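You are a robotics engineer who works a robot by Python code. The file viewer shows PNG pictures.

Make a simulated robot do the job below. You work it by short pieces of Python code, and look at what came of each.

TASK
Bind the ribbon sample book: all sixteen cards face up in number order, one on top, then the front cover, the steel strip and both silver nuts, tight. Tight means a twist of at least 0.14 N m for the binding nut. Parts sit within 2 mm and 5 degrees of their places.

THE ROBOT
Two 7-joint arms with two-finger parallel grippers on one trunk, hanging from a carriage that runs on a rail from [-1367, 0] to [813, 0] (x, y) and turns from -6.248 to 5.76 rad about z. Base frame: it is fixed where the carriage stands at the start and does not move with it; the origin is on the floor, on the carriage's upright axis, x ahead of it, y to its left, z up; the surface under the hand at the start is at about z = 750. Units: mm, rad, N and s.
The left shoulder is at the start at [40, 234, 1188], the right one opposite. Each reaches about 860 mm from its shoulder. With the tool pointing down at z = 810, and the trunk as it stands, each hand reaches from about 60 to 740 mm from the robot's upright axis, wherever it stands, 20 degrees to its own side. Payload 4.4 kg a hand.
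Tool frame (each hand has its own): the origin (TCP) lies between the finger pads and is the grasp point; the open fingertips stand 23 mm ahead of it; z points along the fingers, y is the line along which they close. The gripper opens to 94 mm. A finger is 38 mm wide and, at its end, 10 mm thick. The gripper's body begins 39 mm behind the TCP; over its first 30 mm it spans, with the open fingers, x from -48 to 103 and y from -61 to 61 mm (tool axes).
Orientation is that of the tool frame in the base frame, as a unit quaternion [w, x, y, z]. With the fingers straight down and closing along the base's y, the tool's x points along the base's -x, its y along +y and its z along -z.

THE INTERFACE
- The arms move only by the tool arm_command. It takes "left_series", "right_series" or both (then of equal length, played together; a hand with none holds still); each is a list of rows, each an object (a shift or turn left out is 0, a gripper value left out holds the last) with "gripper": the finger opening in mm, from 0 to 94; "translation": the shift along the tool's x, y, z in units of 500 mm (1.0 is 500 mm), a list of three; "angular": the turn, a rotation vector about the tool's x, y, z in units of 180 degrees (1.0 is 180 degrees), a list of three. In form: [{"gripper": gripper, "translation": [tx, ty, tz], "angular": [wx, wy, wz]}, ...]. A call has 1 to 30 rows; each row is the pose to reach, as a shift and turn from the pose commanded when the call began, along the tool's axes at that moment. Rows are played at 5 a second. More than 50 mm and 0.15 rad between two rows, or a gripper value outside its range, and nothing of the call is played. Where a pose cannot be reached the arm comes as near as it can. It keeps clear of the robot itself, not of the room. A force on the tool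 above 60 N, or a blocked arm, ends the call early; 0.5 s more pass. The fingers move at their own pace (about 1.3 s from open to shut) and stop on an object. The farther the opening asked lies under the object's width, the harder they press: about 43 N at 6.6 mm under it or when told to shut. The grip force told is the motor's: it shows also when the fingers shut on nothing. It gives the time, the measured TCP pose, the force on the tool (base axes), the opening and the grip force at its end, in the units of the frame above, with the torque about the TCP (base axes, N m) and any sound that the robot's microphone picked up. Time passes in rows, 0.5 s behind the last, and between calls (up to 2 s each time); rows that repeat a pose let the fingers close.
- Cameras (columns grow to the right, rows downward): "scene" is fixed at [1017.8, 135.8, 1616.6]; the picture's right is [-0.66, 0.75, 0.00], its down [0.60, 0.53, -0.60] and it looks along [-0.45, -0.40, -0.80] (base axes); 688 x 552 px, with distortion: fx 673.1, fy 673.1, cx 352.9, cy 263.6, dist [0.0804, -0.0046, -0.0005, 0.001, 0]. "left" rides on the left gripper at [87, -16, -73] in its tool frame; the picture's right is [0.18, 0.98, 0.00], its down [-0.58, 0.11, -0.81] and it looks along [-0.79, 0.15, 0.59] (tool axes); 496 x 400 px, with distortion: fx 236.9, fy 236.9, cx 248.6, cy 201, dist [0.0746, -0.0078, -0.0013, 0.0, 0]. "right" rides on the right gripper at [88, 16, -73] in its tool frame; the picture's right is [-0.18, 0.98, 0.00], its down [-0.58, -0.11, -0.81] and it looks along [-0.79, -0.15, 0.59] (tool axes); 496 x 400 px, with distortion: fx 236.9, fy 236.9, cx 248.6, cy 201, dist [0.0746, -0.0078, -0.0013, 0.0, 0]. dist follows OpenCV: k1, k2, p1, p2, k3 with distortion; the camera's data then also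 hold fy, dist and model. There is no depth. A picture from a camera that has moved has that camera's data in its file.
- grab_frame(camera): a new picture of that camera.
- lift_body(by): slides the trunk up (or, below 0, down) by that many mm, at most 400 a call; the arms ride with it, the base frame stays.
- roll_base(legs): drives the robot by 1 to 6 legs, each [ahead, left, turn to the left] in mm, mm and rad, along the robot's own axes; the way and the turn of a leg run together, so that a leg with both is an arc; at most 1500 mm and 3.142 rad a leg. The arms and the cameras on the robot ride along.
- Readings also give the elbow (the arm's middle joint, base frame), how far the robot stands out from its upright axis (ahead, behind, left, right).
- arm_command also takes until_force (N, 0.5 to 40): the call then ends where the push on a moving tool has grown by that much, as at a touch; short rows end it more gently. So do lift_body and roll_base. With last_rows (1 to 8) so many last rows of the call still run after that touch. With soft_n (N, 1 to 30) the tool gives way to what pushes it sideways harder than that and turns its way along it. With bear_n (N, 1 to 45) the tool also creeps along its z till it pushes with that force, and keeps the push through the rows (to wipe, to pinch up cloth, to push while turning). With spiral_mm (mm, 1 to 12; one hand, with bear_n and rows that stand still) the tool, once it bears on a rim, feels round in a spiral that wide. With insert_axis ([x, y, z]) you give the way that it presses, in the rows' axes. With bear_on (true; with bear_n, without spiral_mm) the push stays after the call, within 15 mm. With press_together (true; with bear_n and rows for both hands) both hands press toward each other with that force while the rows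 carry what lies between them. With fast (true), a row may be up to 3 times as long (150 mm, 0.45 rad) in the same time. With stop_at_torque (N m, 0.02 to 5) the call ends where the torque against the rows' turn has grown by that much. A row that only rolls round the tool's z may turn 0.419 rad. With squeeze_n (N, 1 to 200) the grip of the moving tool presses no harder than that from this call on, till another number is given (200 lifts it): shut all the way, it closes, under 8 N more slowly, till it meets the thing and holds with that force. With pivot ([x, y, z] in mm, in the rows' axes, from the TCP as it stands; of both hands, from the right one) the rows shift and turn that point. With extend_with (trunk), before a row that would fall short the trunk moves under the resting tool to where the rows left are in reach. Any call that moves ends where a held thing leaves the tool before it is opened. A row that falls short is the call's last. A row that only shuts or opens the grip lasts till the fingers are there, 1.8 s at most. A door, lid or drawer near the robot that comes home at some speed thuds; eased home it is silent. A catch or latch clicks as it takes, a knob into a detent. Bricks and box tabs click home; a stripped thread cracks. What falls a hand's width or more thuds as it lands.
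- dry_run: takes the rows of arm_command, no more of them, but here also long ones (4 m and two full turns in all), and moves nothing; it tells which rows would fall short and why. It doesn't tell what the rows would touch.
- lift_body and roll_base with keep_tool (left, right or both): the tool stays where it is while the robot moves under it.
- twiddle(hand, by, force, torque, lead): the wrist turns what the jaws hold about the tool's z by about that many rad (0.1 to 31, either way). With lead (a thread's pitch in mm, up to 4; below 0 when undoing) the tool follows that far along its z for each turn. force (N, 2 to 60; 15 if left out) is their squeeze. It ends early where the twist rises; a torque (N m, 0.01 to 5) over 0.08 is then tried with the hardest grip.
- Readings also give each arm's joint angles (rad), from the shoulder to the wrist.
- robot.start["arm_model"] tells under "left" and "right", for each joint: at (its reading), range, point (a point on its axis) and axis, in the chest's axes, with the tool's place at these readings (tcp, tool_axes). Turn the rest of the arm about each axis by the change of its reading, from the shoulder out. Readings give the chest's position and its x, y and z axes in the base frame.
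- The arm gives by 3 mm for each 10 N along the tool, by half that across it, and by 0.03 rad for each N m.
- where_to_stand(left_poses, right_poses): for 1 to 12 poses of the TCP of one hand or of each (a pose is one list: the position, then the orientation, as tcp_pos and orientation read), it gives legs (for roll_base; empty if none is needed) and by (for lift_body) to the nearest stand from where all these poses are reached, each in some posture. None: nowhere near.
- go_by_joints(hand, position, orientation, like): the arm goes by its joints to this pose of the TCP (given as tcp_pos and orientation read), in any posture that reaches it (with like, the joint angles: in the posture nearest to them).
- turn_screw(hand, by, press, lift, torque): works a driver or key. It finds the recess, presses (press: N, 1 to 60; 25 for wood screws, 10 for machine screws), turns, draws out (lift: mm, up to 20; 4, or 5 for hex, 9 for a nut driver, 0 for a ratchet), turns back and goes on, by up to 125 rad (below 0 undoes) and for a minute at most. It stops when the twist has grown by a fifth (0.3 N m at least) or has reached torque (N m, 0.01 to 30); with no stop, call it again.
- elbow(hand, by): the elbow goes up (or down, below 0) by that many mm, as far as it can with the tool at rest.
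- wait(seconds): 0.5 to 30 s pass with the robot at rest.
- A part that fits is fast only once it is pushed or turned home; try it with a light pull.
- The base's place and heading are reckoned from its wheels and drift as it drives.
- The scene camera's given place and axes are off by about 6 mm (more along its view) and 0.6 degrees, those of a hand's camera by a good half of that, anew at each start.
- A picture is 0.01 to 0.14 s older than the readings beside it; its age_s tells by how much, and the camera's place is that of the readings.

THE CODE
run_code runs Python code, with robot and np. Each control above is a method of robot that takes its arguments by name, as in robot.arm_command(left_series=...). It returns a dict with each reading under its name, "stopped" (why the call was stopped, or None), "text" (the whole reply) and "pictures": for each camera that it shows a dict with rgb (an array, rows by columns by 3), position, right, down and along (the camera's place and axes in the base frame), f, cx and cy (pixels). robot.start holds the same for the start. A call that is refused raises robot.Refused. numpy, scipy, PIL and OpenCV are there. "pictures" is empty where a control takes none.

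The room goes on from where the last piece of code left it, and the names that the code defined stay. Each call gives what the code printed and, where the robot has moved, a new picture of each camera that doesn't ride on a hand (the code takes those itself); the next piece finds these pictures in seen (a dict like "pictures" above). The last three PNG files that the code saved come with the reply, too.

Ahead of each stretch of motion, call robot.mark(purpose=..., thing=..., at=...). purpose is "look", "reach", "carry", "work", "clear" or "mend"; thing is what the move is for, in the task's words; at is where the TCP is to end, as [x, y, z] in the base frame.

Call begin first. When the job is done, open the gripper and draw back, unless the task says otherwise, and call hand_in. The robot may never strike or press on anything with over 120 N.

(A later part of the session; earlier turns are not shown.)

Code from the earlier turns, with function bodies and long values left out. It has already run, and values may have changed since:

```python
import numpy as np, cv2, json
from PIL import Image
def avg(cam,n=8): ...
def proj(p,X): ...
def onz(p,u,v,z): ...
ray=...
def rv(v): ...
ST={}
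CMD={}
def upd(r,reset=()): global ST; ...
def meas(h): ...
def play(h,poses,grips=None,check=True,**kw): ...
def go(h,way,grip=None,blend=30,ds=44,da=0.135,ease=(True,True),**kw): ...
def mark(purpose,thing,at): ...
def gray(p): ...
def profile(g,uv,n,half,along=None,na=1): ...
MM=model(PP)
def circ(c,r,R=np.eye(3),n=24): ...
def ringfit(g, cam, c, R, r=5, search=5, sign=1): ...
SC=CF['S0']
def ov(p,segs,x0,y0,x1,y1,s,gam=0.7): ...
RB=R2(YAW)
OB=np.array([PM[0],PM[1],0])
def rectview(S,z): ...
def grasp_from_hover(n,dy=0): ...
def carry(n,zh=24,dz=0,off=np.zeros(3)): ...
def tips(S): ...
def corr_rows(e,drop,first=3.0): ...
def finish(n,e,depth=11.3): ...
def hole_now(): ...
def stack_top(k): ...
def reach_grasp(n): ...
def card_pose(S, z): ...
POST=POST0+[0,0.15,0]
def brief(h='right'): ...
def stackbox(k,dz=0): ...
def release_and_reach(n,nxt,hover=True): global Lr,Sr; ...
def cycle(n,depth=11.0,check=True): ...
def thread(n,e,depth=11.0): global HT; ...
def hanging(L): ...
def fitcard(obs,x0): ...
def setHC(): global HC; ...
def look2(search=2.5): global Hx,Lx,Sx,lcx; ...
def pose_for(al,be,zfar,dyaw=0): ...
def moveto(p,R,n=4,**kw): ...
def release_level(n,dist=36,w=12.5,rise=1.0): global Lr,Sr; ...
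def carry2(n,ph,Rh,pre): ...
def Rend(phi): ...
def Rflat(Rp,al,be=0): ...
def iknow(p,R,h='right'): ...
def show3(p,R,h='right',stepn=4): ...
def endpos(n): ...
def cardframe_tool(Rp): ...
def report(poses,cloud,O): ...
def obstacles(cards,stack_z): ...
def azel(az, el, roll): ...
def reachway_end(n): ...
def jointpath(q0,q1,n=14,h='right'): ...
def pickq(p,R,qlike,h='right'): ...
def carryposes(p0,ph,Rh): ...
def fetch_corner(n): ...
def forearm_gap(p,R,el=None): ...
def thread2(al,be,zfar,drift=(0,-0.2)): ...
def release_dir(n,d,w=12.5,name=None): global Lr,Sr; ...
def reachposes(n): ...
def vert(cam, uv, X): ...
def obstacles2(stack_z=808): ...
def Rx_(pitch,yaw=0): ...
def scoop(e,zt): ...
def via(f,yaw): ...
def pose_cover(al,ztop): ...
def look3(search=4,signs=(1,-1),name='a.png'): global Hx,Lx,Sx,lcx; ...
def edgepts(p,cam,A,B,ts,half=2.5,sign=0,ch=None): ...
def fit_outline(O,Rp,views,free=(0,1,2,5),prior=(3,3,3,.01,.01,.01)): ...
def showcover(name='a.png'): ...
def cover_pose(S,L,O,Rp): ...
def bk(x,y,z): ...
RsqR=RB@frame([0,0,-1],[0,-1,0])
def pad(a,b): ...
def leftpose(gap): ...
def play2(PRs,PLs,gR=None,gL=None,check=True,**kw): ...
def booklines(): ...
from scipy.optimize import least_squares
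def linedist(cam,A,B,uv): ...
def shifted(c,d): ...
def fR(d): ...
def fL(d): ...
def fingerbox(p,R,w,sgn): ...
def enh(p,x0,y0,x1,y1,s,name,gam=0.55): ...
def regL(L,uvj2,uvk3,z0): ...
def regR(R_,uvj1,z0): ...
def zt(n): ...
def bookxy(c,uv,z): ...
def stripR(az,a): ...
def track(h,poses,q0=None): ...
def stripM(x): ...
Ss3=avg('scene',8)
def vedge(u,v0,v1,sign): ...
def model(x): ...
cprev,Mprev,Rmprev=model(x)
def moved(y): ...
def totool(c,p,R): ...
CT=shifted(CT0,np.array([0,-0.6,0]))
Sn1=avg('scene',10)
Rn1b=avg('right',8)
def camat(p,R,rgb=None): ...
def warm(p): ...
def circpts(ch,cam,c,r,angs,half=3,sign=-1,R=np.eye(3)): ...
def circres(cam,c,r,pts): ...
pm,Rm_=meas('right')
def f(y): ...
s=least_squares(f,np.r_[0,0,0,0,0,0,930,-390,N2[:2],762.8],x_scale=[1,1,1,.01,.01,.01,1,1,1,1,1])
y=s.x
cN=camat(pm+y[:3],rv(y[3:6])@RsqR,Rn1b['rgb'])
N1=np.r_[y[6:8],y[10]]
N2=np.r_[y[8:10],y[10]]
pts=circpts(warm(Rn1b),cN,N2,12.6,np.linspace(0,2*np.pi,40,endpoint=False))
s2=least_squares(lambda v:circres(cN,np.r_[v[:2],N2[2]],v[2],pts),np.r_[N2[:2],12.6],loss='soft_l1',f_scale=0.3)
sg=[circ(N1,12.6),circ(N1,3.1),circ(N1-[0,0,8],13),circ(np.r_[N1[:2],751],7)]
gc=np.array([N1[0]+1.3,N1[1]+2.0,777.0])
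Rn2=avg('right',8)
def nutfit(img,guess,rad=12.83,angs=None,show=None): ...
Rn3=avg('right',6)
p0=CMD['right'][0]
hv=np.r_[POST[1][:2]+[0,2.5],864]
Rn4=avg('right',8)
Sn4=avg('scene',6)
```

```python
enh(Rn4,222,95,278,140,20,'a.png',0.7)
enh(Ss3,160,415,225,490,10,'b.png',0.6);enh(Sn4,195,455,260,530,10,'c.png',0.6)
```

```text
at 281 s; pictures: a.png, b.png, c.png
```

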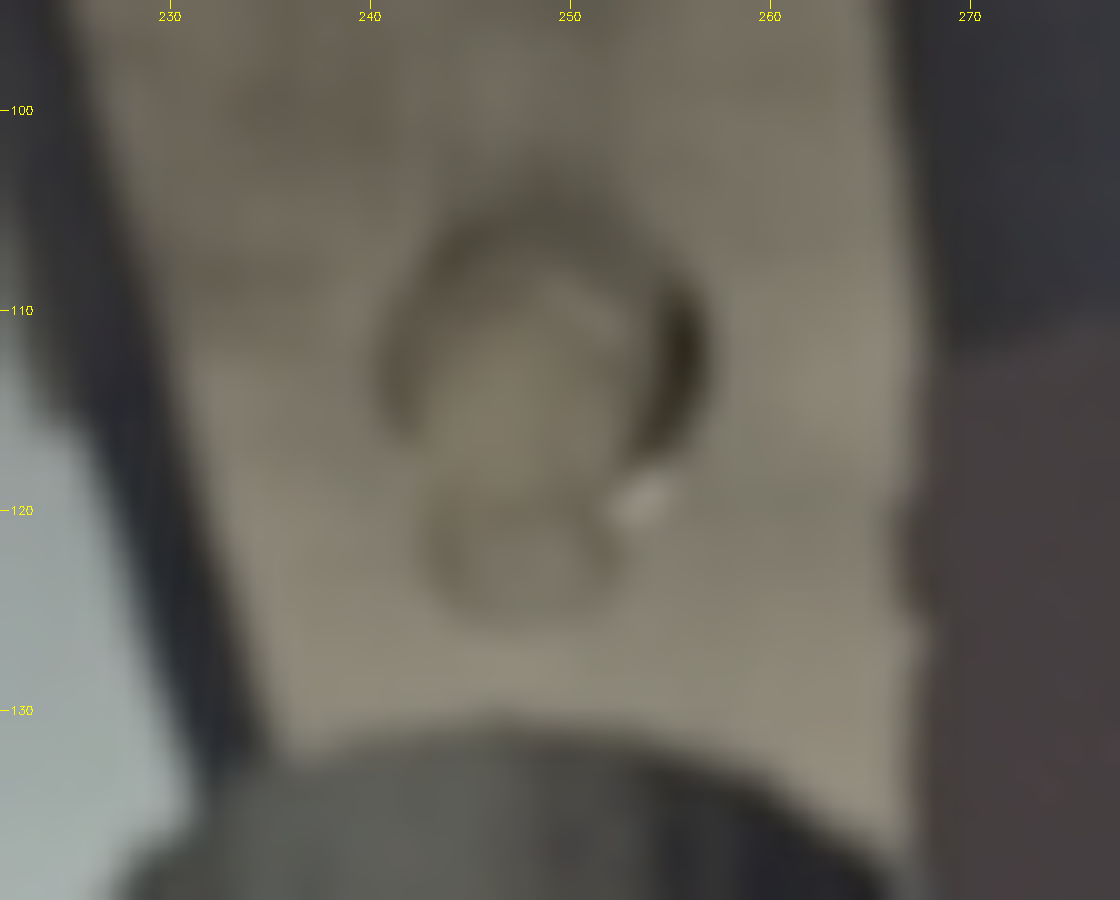

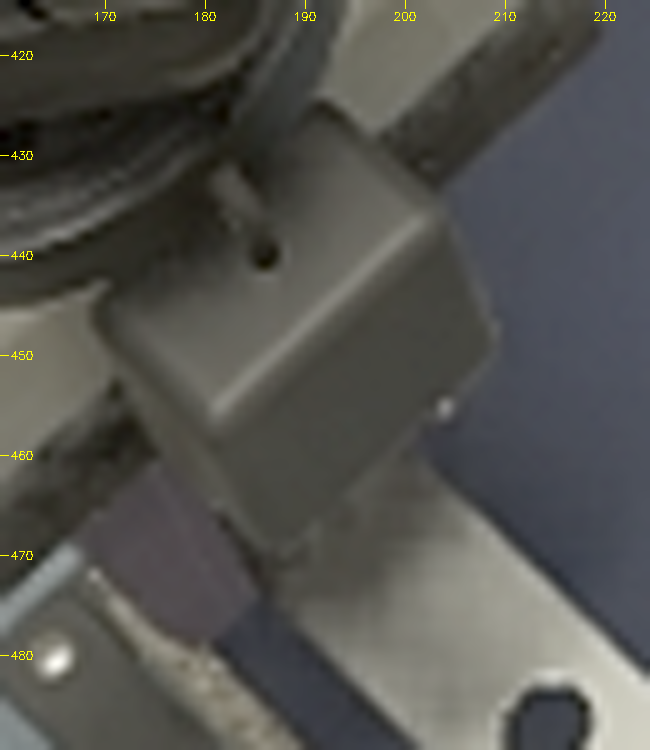

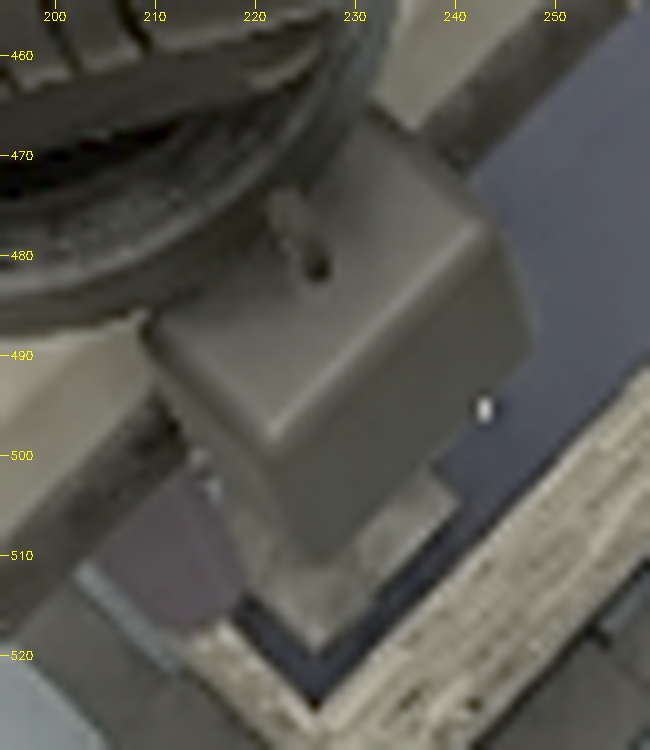

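```python
# true tool pose at the strip hover (picture Ss3)
Bc=np.c_[cprev['right'],cprev['down'],cprev['along']];Bt=np.c_[CT['right'],CT['down'],CT['along']]
R3t=Bc@Bt.T;p3t=cprev['position']-R3t@CT['position'];print(p3t)
def ontoolx(uv,xv):
    o,d=ray(SC,*uv);o=R3t.T@(o-p3t);d=R3t.T@d;return o+d*(xv-o[0])/d[0]
FB=[ontoolx((181.5,455.7),-47),ontoolx((202.5,435.8),-47)]
o,d=ray(SC,186,440);o=R3t.T@(o-p3t);d=R3t.T@d;FB.append(o+d*(FB[0][2]-2-o[2])/d[2]);print(FB)
# the strip as it lies, from the scene picture
SN=dict(SC,rgb=Sn1['rgb']);zS=812.7
def spose(v):
    Rm=rv([0,0,v[2]]);c=np.r_[v[:2],zS];return {k:c+Rm@[a,b,0] for k,(a,b) in {'A':(11,-52),'B':(-11,-52),'C':(-11,52),'D':(11,52),'h1':(0,-32),'h2':(0,32)}.items()}
M=spose(np.r_[OB[:2],-0.006]);E={}
for a,b in('AB','BC','CD','DA'):E[a+b]=edgepts(Sn1,SC,M[a],M[b],np.linspace(0.15,0.85,9 if a in'BD' else 4),half=1.8,ch=gray(Sn1))
s=least_squares(lambda v:[linedist(SC,spose(v)[k[0]],spose(v)[k[1]],uv) for k in E for uv in E[k]],np.r_[OB[:2],-0.006],x_scale=[1,1,.01],loss='soft_l1',f_scale=0.3)
print(s.x,s.x[:2]-OB[:2],s.fun.round(2));STR=spose(s.x)
def handfit(img,tipuv,post,boxuv,tsA,extra=None):
    pm,Rm_=meas('right');c0=camat(pm,RsqR);u0=proj(c0,post)[0]
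    c0=shifted(c0,post-onz(c0,*tipuv,post[2]))
    EL={k:edgepts(img,c0,STR[k[0]],STR[k[1]],ts,half=3,ch=gray(img)) for k,ts in tsA.items()}
    def f(y):
        R=rv(y[3:6])@RsqR;p=pm+y[:3];c=camat(p,R)
        r=list(proj(c,post)[0]-tipuv)
        r+=[0.35*(linedist(c,STR[k[0]],STR[k[1]],uv)) for k in EL for uv in EL[k]]
        for F,uv in zip(FB,boxuv):r+=list(proj(SC,p+R@F)[0]-uv)
        if extra:r+=list(extra(c))
        return np.r_[r,y[3:6]/0.005*0.4,y[:3]/1.5*0.4]
    s=least_squares(f,np.zeros(6),x_scale=[1,1,1,.01,.01,.01]);y=s.x;print('fit',y,s.fun.round(1))
    return pm+y[:3],rv(y[3:6])@RsqR
pT,RT=handfit(Rn4,(247.5,122.3),POST[1],[(221.8,497.7),(242.5,477.3),(226.2,481.5)],{'BC':np.linspace(0.35,0.72,6),'DA':np.linspace(0.22,0.62,6)})
h,_=ringfit(gray(Rn4),CT,np.array([0,0,13.8]),np.eye(3),3.15,search=6);nT=onz(CT,*h,13.8);print('nut in tool',nT,h)
print('nut bottom - post tip',pT+RT@(nT+[0,0,11.8])-POST[1], 'tool z',RT[:,2])
c=camat(pT,RT,Rn4['rgb'])
Image.fromarray(ov(c,[circ(POST[1],2.2),circ(POST[1]-[0,0,10],4),circ(STR['h2'],5),[STR[k] for k in'ABCDA'],circ(pT+RT@nT,12.5),circ(pT+RT@(nT+[0,0,8]),13)],195,60,295,190,9,0.7)).save('a.png')
```

```text
[ 924.342 -202.401  871.787]
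[array([-47.   , -13.413, -85.565]), array([-47.   ,  13.742, -85.638]), array([-38.693,  -0.268, -87.565])]
[ 923.789 -176.13    -0.008] [-0.489  0.14 ] [0.21 0.3  0.29 0.29 0.21 0.19 0.18 0.26 0.14 0.12 0.21 0.09 0.17 0.13 0.22 0.31 0.3  0.22 0.1  0.08 0.16 0.15 0.23 0.21 0.19 0.17]
fit [ 1.882  0.347  1.038  0.003  0.004 -0.001] [ 0.4  0.  -0.1 -0.1 -0.1 -0.1 -0.1 -0.1 -0.  -0.  -0.   0.1  0.1  0.1  0.1  0.4  0.3 -0.5 -0.1 -0.1  0.3  0.3 -0.1  0.5  0.1  0.3]
nut in tool [-0.327 -0.063 13.8  ] [247.082 160.678]
nut bottom - post tip [ 0.562  1.581 17.349] tool z [-0.004  0.003 -1.   ]
at 281 s; pictures: a.png
```

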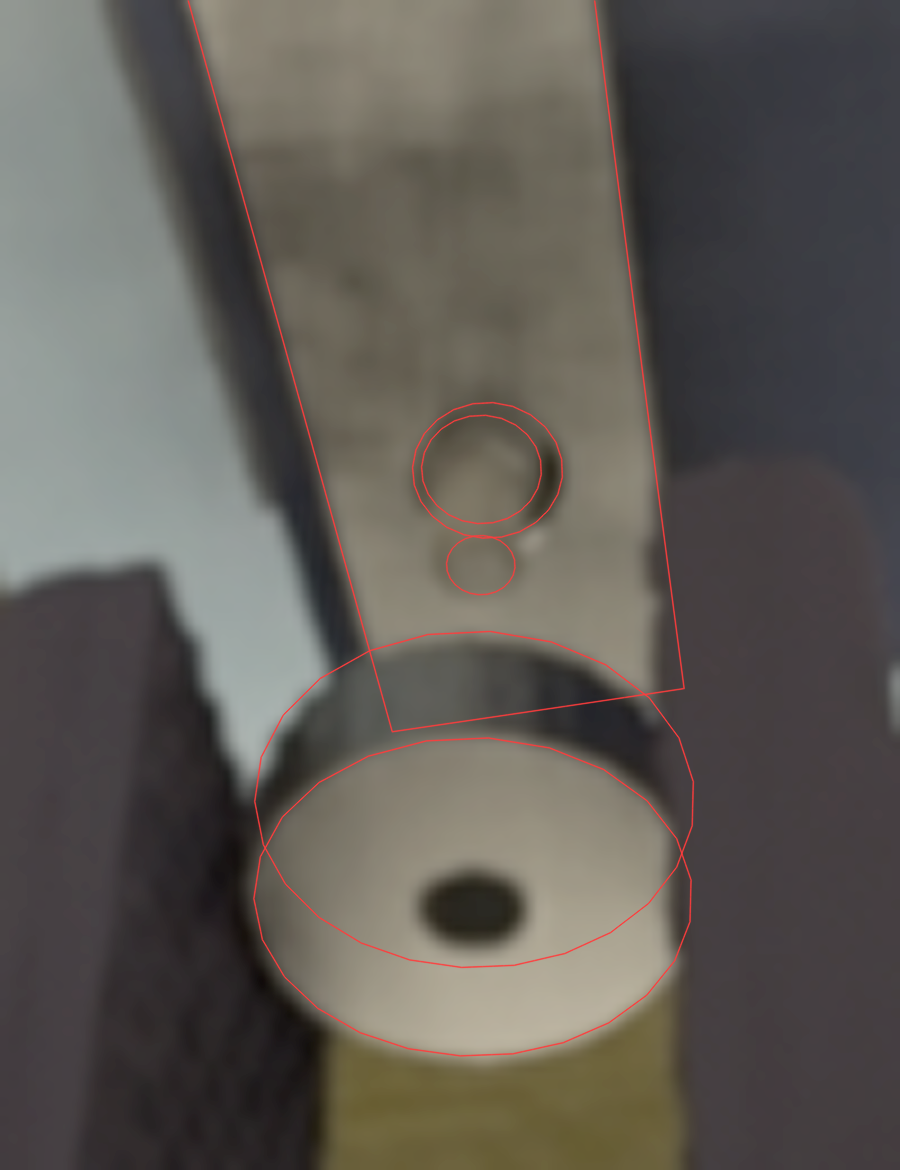

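```python
p0=CMD['right'][0];d=np.array([-0.45,-1.55,-23.0])
P=[(p0+d*[a,a,b],RsqR) for a,b in[(0.7,0.1),(1,0.3),(1,0.5),(1,0.63),(1,0.72),(1,0.8),(1,0.87),(1,0.94),(1,1)]]
mark('carry','silver nut',np.r_[POST[1][:2],847])
r=play('right',P,check=False,until_force=3);brief()
Rn5=avg('right',8);Sn5=avg('scene',8)
enh(Rn5,180,20,340,200,7,'r.png',0.7);enh(Sn5,195,455,260,530,10,'c.png',0.6)
```

```text
t=283.6 stop=stopped in row 8 (right hand): the force on the tool changed by as much as was asked; the commanded pose now lies on the row's line, as far along as the tool got p=[ 924.3 -145.5  844. ] err=[0. 0. 0.] w=23.9 gf=20.3 F=[0.6, -0.3, -0.9] T=[-0.02, 0.04, -0.03] el=[732.8, -376.0, 1133.8] {'stopped in row 8 (right hand)': "the force on the tool changed by as much as was asked; the commanded pose now lies on the row's line, as far along as the tool got"}
at 284 s; pictures: scene, r.png, c.png
```

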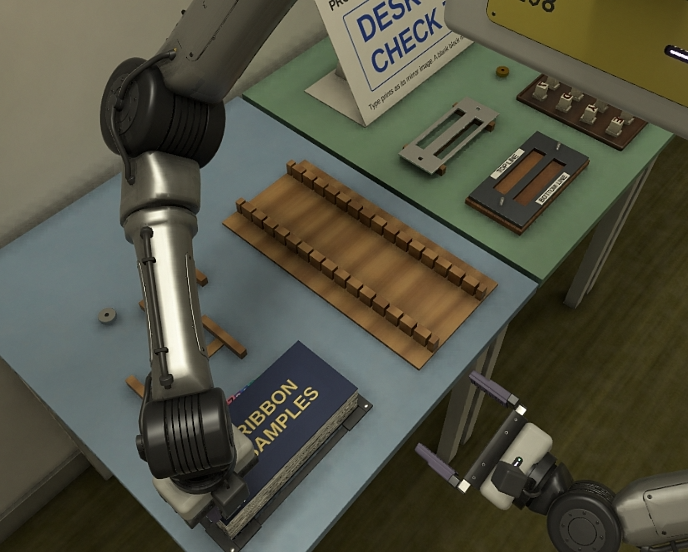

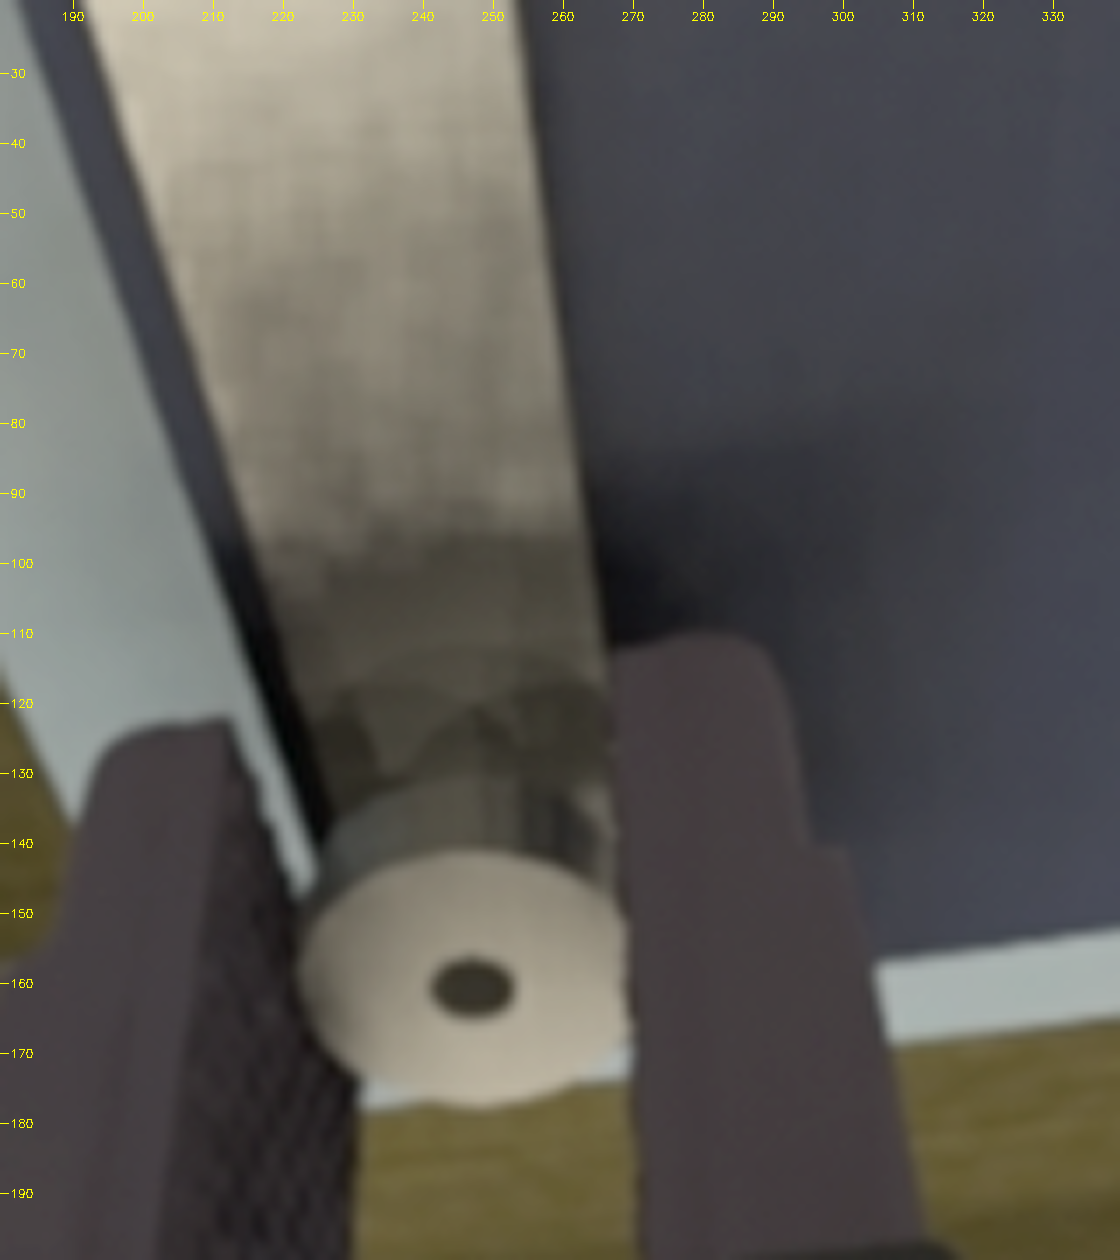

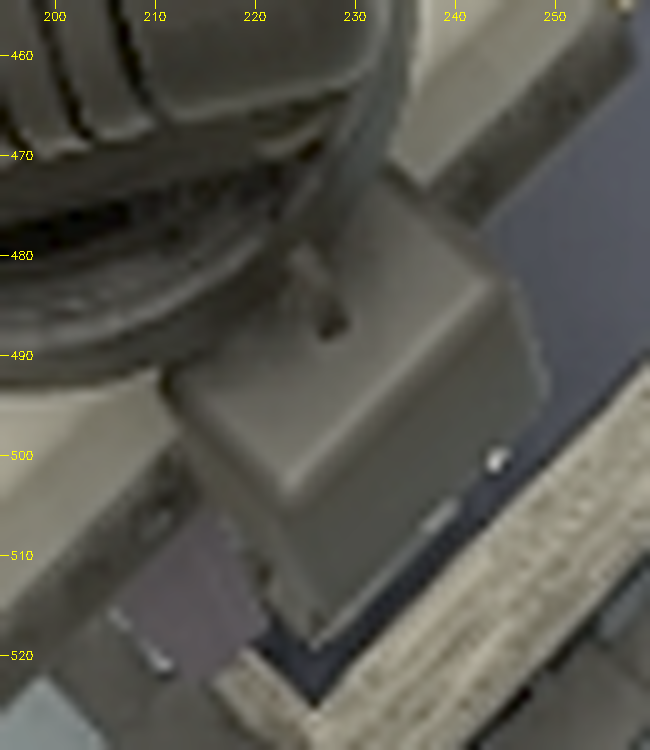

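```python
# cover's +y edge as seen from the hover pose
c4=camat(pT,RT);e4=edgepts(Rn4,c4,bk(-18,55.5,809.7),bk(-110,55.5,809.7),np.linspace(0.15,0.95,8),half=3,ch=gray(Rn4))
X=np.array([onz(c4,*uv,809.7) for uv in e4]);print([(RB.T@(x_-OB))[:2].round(1).tolist() for x_ in X])
k_=np.polyfit(X[:,0],X[:,1],1);CE=[np.array([x_,np.polyval(k_,x_),809.7]) for x_ in(940,720)]
def handfit2(img,boxuv,tsA,tsC=np.linspace(0.2,0.55,7),Rn=RsqR):
    pm,Rm_=meas('right');y=np.zeros(6);y[:3]=[1,0.3,0.5]
    for it,half in enumerate((5,2.5)):
        c0=camat(pm+y[:3],rv(y[3:6])@Rn)
        EL={k:edgepts(img,c0,STR[k[0]],STR[k[1]],ts,half=min(half,3.5),ch=gray(img)) for k,ts in tsA.items()}
        EC=edgepts(img,c0,CE[0],CE[1],tsC,half=half,ch=gray(img))
        def f(y):
            R=rv(y[3:6])@Rn;p=pm+y[:3];c=camat(p,R)
            r=[0.35*(linedist(c,STR[k[0]],STR[k[1]],uv)) for k in EL for uv in EL[k]]+[0.5*linedist(c,CE[0],CE[1],uv) for uv in EC]
            for F,uv in zip(FB,boxuv):r+=list(proj(SC,p+R@F)[0]-uv)
            return np.r_[r,y[3:6]/0.005*0.4,y[:3]/1.5*0.4]
        s=least_squares(f,y,x_scale=[1,1,1,.01,.01,.01],loss='soft_l1',f_scale=0.5);y=s.x
    print('fit',y,s.fun.round(1));return pm+y[:3],rv(y[3:6])@Rn
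p5,R5t=handfit2(Rn5,[(223.4,503.2),(244,482.7),(227.8,487)],{'BC':np.linspace(0.35,0.68,6),'DA':np.linspace(0.28,0.62,6)})
h,_=ringfit(gray(Rn5),CT,np.array([0,0,13.8]),np.eye(3),3.15,search=6);nT=onz(CT,*h,13.8);print('nut in tool',nT,h)
print('nut bottom - post tip',p5+R5t@(nT+[0,0,11.8])-POST[1], 'tool z',R5t[:,2],p5)
print(ST["right joints allow a turn about the tool's z of"],ST['right_joint angles'])
```

```text
[[-31.8, 55.8], [-42.4, 55.9], [-52.9, 55.9], [-63.5, 55.9], [-74.0, 56.0], [-84.6, 56.1], [-95.2, 56.1], [-105.7, 56.2]]
fit [ 0.514  0.147  0.603  0.003  0.004 -0.003] [-0.1 -0.1 -0.  -0.  -0.2 -0.1 -0.2 -0.3 -0.1 -0.1 -0.   0.   0.2 -0.1 -0.1 -0.  -0.1 -0.1  0.   0.2  0.2 -0.  -0.1 -0.1 -0.   0.2  0.3 -0.2  0.1  0.   0.2]
nut in tool [-0.466 -0.09  13.8  ] [247.082 160.878]
nut bottom - post tip [ 0.341 -0.689 -3.386] tool z [-0.004  0.003 -1.   ] [ 924.814 -145.353  844.603]
[4.538, -2.793] [0.602, 0.473, -1.288, 1.398, 0.754, -1.239, -0.618]
at 284 s; pictures: none, as the robot has not moved
```

```python
mark('work','silver nut',np.r_[POST[1][:2],841])
r=upd(robot.twiddle(hand='right',by=12.6,force=15,torque=0.22,lead=1.25),reset=('right',))
print(r['text']);brief()
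Rn6=avg('right',8);Sn6=avg('scene',8)
enh(Rn6,130,20,370,230,5,'r.png',0.7)
```

```text
clock: 325.2
left_tcp_pos: [685.7, 19.8, 866.3]
left_orientation: [0.587, 0.584, -0.399, 0.394]
left_wrist_force: [0.2, -0.6, 0.1]
left_mean force: [0.13, 0.15, 0.18]
left_wrist_torque: [0.0, -0.01, 0.02]
left_gripper_width: 93.9
left_gripper_force: 0.1
left_joint angles: [-0.119, 0.419, -0.859, 1.412, 2.267, -0.915, 1.232]
left_elbow: [499.0, 366.7, 1065.0]
right_tcp_pos: [925.3, -144.8, 842.5]
right_orientation: [-0.003, 0.716, 0.698, -0.003]
right_wrist_force: [-0.1, 0.2, -0.1]
right_mean force: [0.09, -0.26, 0.03]
right_wrist_torque: [-0.04, -0.03, 0.0]
right_gripper_width: 38.3
right_gripper_force: 0.2
right_joint angles: [0.206, 0.145, -0.468, 1.382, 0.223, -1.515, 2.03]
right_elbow: [630.7, -273.1, 1054.7]
trunk travel left (down, up): [-551.0, 219.0]
robot x, y, heading: [484.8, -0.7, 0.009]
stands out: [492.0, 94.0, 450.0, 348.0]
chest position: [483.8, 0.1, 1415.2]
chest axes: [[1.0, 0.0072, 0.0], [-0.0072, 1.0, 0.0], [0.0, 0.0, 1.0]]
fingers rolled: 12.601
strokes: 5
t=325.2 stop=None p=[ 925.3 -144.8  842.5] err=[0. 0. 0.] w=38.3 gf=0.2 F=[-0.1, 0.2, -0.1] T=[-0.04, -0.03, 0.0] el=[630.7, -273.1, 1054.7] {'fingers rolled': 12.601, 'strokes': 5}
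at 325 s; pictures: scene, r.png
```

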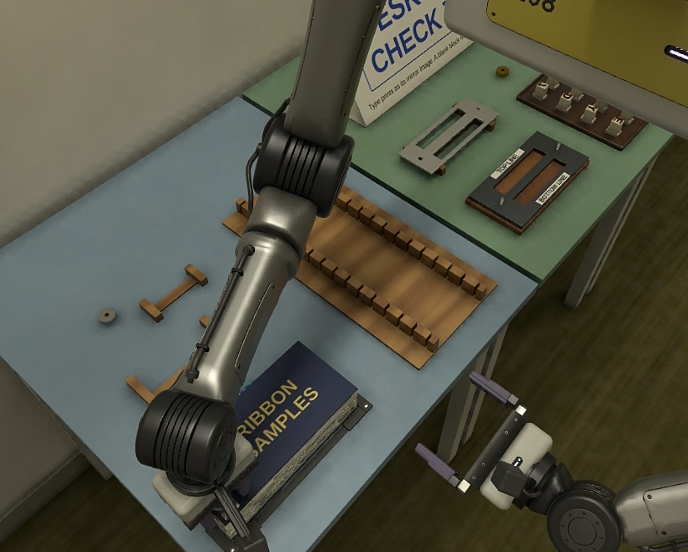

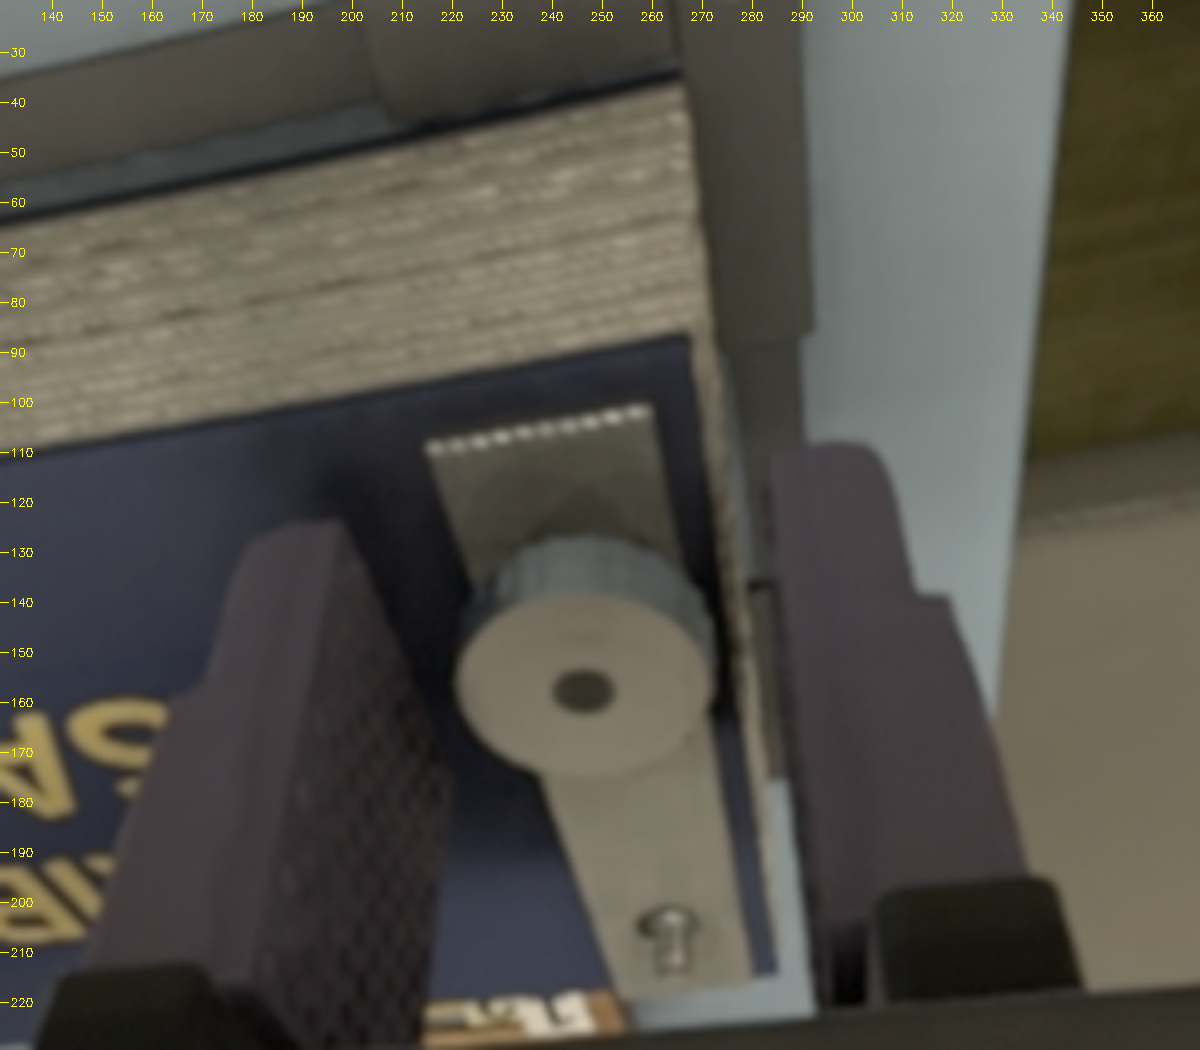

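```python
def nutheight(img,post,edges,pts=None,show='a.png',Rn=None):
    pm,Rm_=meas('right');y=np.zeros(7);y[6]=pm[2]-13.8
    h,_=ringfit(gray(img),CT,np.array([0,0,13.8]),np.eye(3),3.15,search=9)
    for it,half in enumerate((4,2.5)):
        c0=camat(pm+y[:3],rv(y[3:6])@Rm_)
        EL={k:edgepts(img,c0,STR[k[0]],STR[k[1]],ts,half=half,ch=gray(img)) for k,ts in edges.items()} if it else {}
        def f(y):
            c=camat(pm+y[:3],rv(y[3:6])@Rm_)
            r=[0.35*(linedist(c,STR[k[0]],STR[k[1]],uv)) for k in EL for uv in EL[k]]
            for X,uv in pts:r+=list(proj(c,X)[0]-uv)
            r+=list(proj(c,np.r_[post[:2],y[6]])[0]-h)
            return np.r_[r,y[3:6]/0.005*0.4,y[:3]/1.5*0.4]
        s=least_squares(f,y,x_scale=[1,1,1,.01,.01,.01,1],loss='soft_l1',f_scale=0.5);y=s.x
    print('fit',y,s.fun.round(1));c=camat(pm+y[:3],rv(y[3:6])@Rm_,img['rgb']);n=np.r_[post[:2],y[6]]
    Image.fromarray(ov(c,[circ(POST[0],2.2),circ(POST[1],2.2),[STR[k] for k in'ABCDA'],circ(n,12.6),circ(n-[0,0,8],12.6),circ(n,3.1)],195,80,305,230,8,0.7)).save(show)
    return y[6],pm+y[:3]
print(nutheight(Rn6,POST[1],{'BC':np.linspace(0.1,0.45,5),'DA':np.linspace(0.6,0.92,5)},[(STR['C'],(214.5,109.3)),(STR['D'],(259.8,101.2)),(POST[0],(264.3,213)),(STR['h1'],(263.2,204.7))]))
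```

```text
fit [ -0.343  -0.41   -0.401  -0.001  -0.002   0.001 827.701] [-0.1 -0.2 -0.2 -0.2 -0.2 -0.1 -0.1 -0.1 -0.  -0.1  0.4 -0.  -0.1 -0.  -0.   1.9  0.1 -0.5 -0.4 -0.  -0.1 -0.1  0.1 -0.1 -0.1 -0.1]
(np.float64(827.701087332153), array([ 924.957, -145.21 ,  842.099]))
at 325 s; pictures: a.png
```

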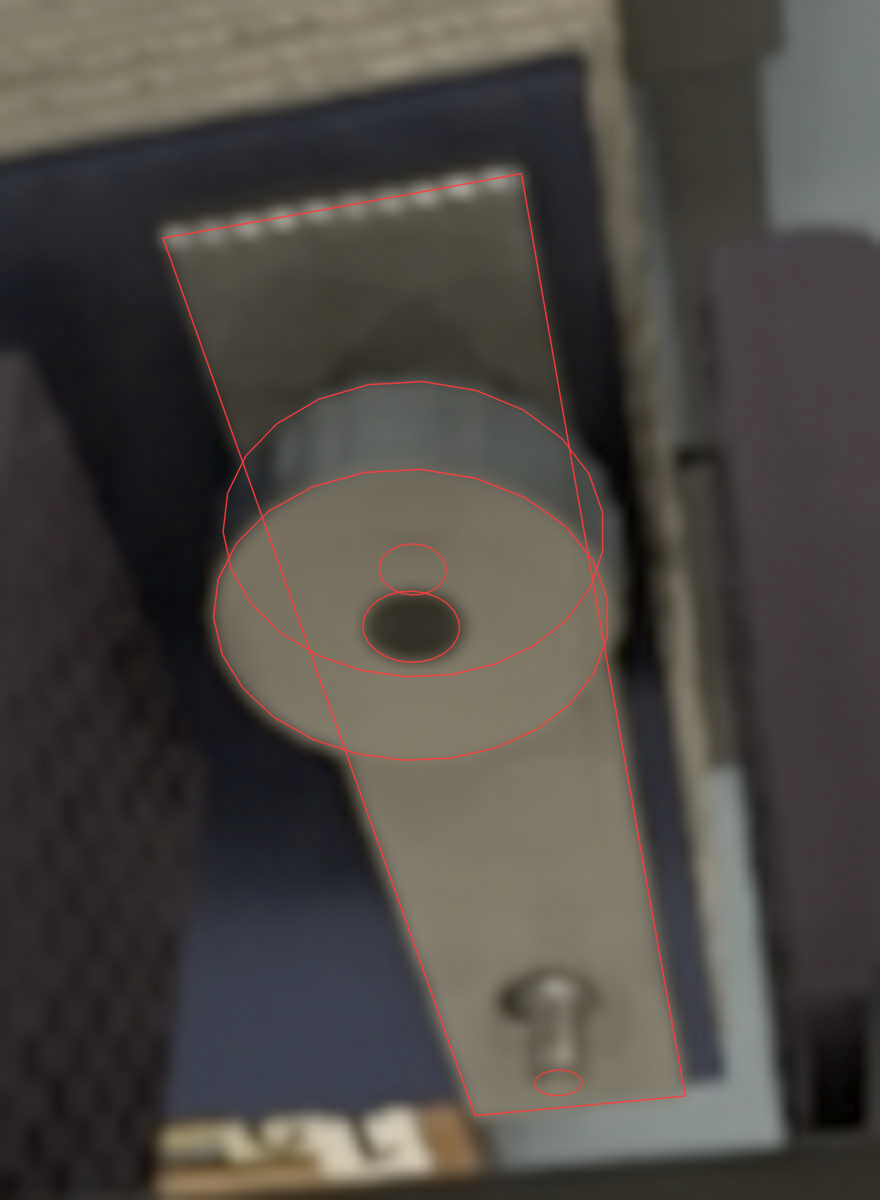

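```python
mark('work','silver nut',np.r_[POST[1][:2],839])
r=upd(robot.twiddle(hand='right',by=20,force=15,torque=0.22,lead=1.5),reset=('right',))
print(r['text'][r['text'].find('right_tcp'):]);brief()
Rn7=avg('right',8);Sn7=avg('scene',8)
enh(Rn7,100,0,400,240,4,'r.png',0.7)
Image.fromarray(rectview(dict(SC,rgb=Sn7['rgb']),809.7)).save('s1.png')
```

```text
right_tcp_pos: [924.4, -143.4, 840.3]
right_orientation: [-0.006, 0.942, 0.337, -0.002]
right_wrist_force: [-0.2, -0.4, -0.6]
right_mean force: [-0.08, -0.39, 0.14]
right_wrist_torque: [0.01, 0.01, -0.01]
right_gripper_width: 36.9
right_gripper_force: 0.1
right_joint angles: [0.127, -0.194, 0.016, 1.377, -0.183, -1.513, 2.485]
right_elbow: [603.4, -163.3, 1052.8]
trunk travel left (down, up): [-551.0, 219.0]
robot x, y, heading: [484.8, -0.7, 0.009]
stands out: [546.0, 94.0, 450.0, 302.0]
chest position: [483.8, 0.1, 1415.2]
chest axes: [[1.0, 0.0072, 0.0], [-0.0072, 1.0, 0.0], [0.0, 0.0, 1.0]]
fingers rolled: 16.581
strokes: 6
t=389.8 stop=None p=[ 924.4 -143.4  840.3] err=[0. 0. 0.] w=36.9 gf=0.1 F=[-0.2, -0.4, -0.6] T=[0.01, 0.01, -0.01] el=[603.4, -163.3, 1052.8] {'fingers rolled': 16.581, 'strokes': 6}
at 390 s; pictures: scene, r.png, s1.png
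```

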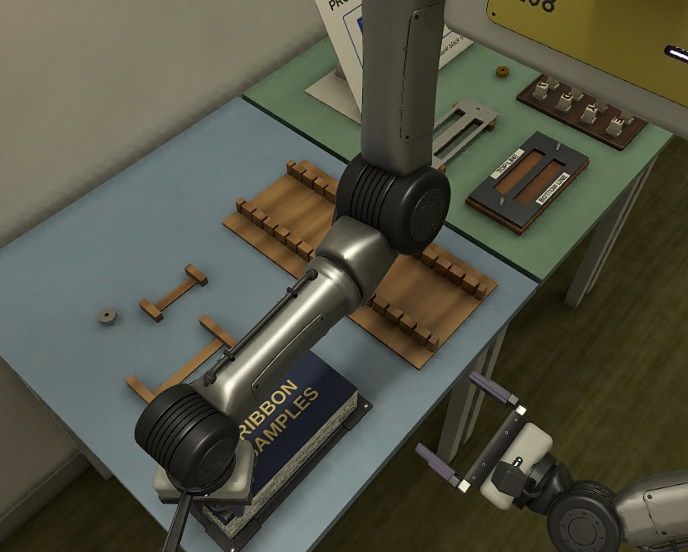

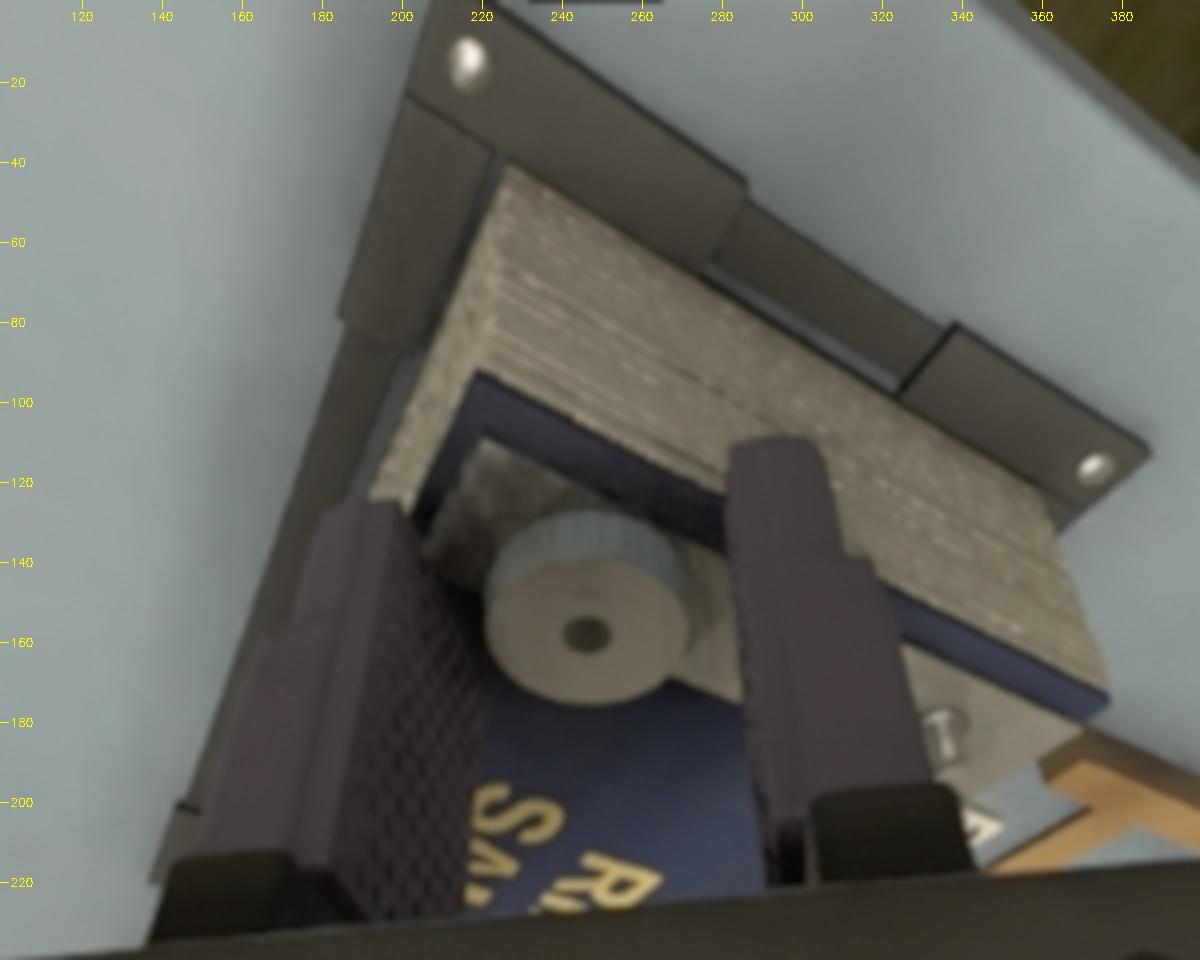

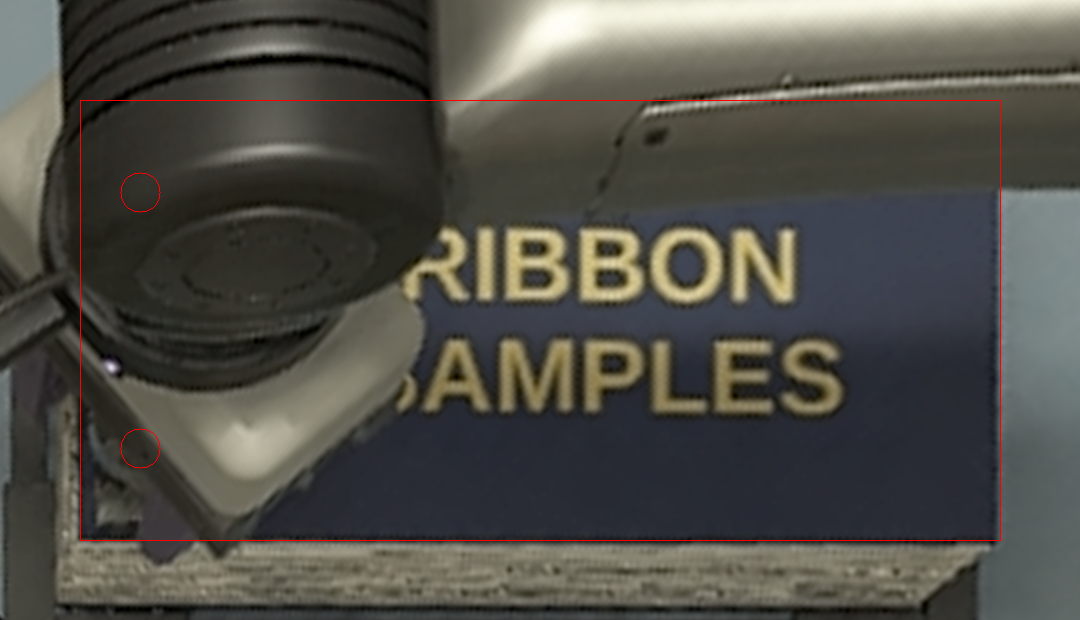

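```python
print(r['text'][:300]);print({k:v for k,v in r.items() if not k.startswith(('left','right','pictures','text'))})
enh(Rn7,195,80,305,190,10,'b.png',0.7);enh(Rn7,310,100,400,215,10,'c.png',0.7)
print(nutheight(Rn7,POST[1],{},[(STR['D'],(220.3,109.7)),(STR['A'],(370,181.5)),(MM['j4'],(216.8,15.5)),(MM['j3'],(373.4,116.3)),(STR['h1'],(335.2,180.5))]))
```

```text
clock: 389.8
left_tcp_pos: [685.7, 19.9, 866.3]
left_orientation: [0.587, 0.584, -0.399, 0.394]
left_wrist_force: [1.2, 0.0, -1.1]
left_mean force: [0.18, 0.13, 0.21]
left_wrist_torque: [0.0, -0.06, 0.0]
left_gripper_width: 93.9
left_gripper_force: 0.0
left_joint angles: [-0.119, 0.419, -0.859, 1.41
{'stopped': None, 'clock': 389.8, 'trunk travel left (down, up)': [-551.0, 219.0], 'robot x, y, heading': [484.8, -0.7, 0.009], 'stands out': [546.0, 94.0, 450.0, 302.0], 'chest position': [483.8, 0.1, 1415.2], 'chest axes': [[1.0, 0.0072, 0.0], [-0.0072, 1.0, 0.0], [0.0, 0.0, 1.0]], 'fingers rolled': 16.581, 'strokes': 6}
fit [ -0.984  -1.75   -1.766  -0.013   0.      0.001 825.039] [-0.1 -0.1  0.3 -0.6  0.2  0.1  0.2  0.1 -1.5  0.2 -0.  -0.  -1.1  0.   0.1 -0.3 -0.5 -0.5]
(np.float64(825.0385471935407), array([ 923.416, -145.15 ,  838.534]))
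at 390 s; pictures: b.png, c.png, a.png
```

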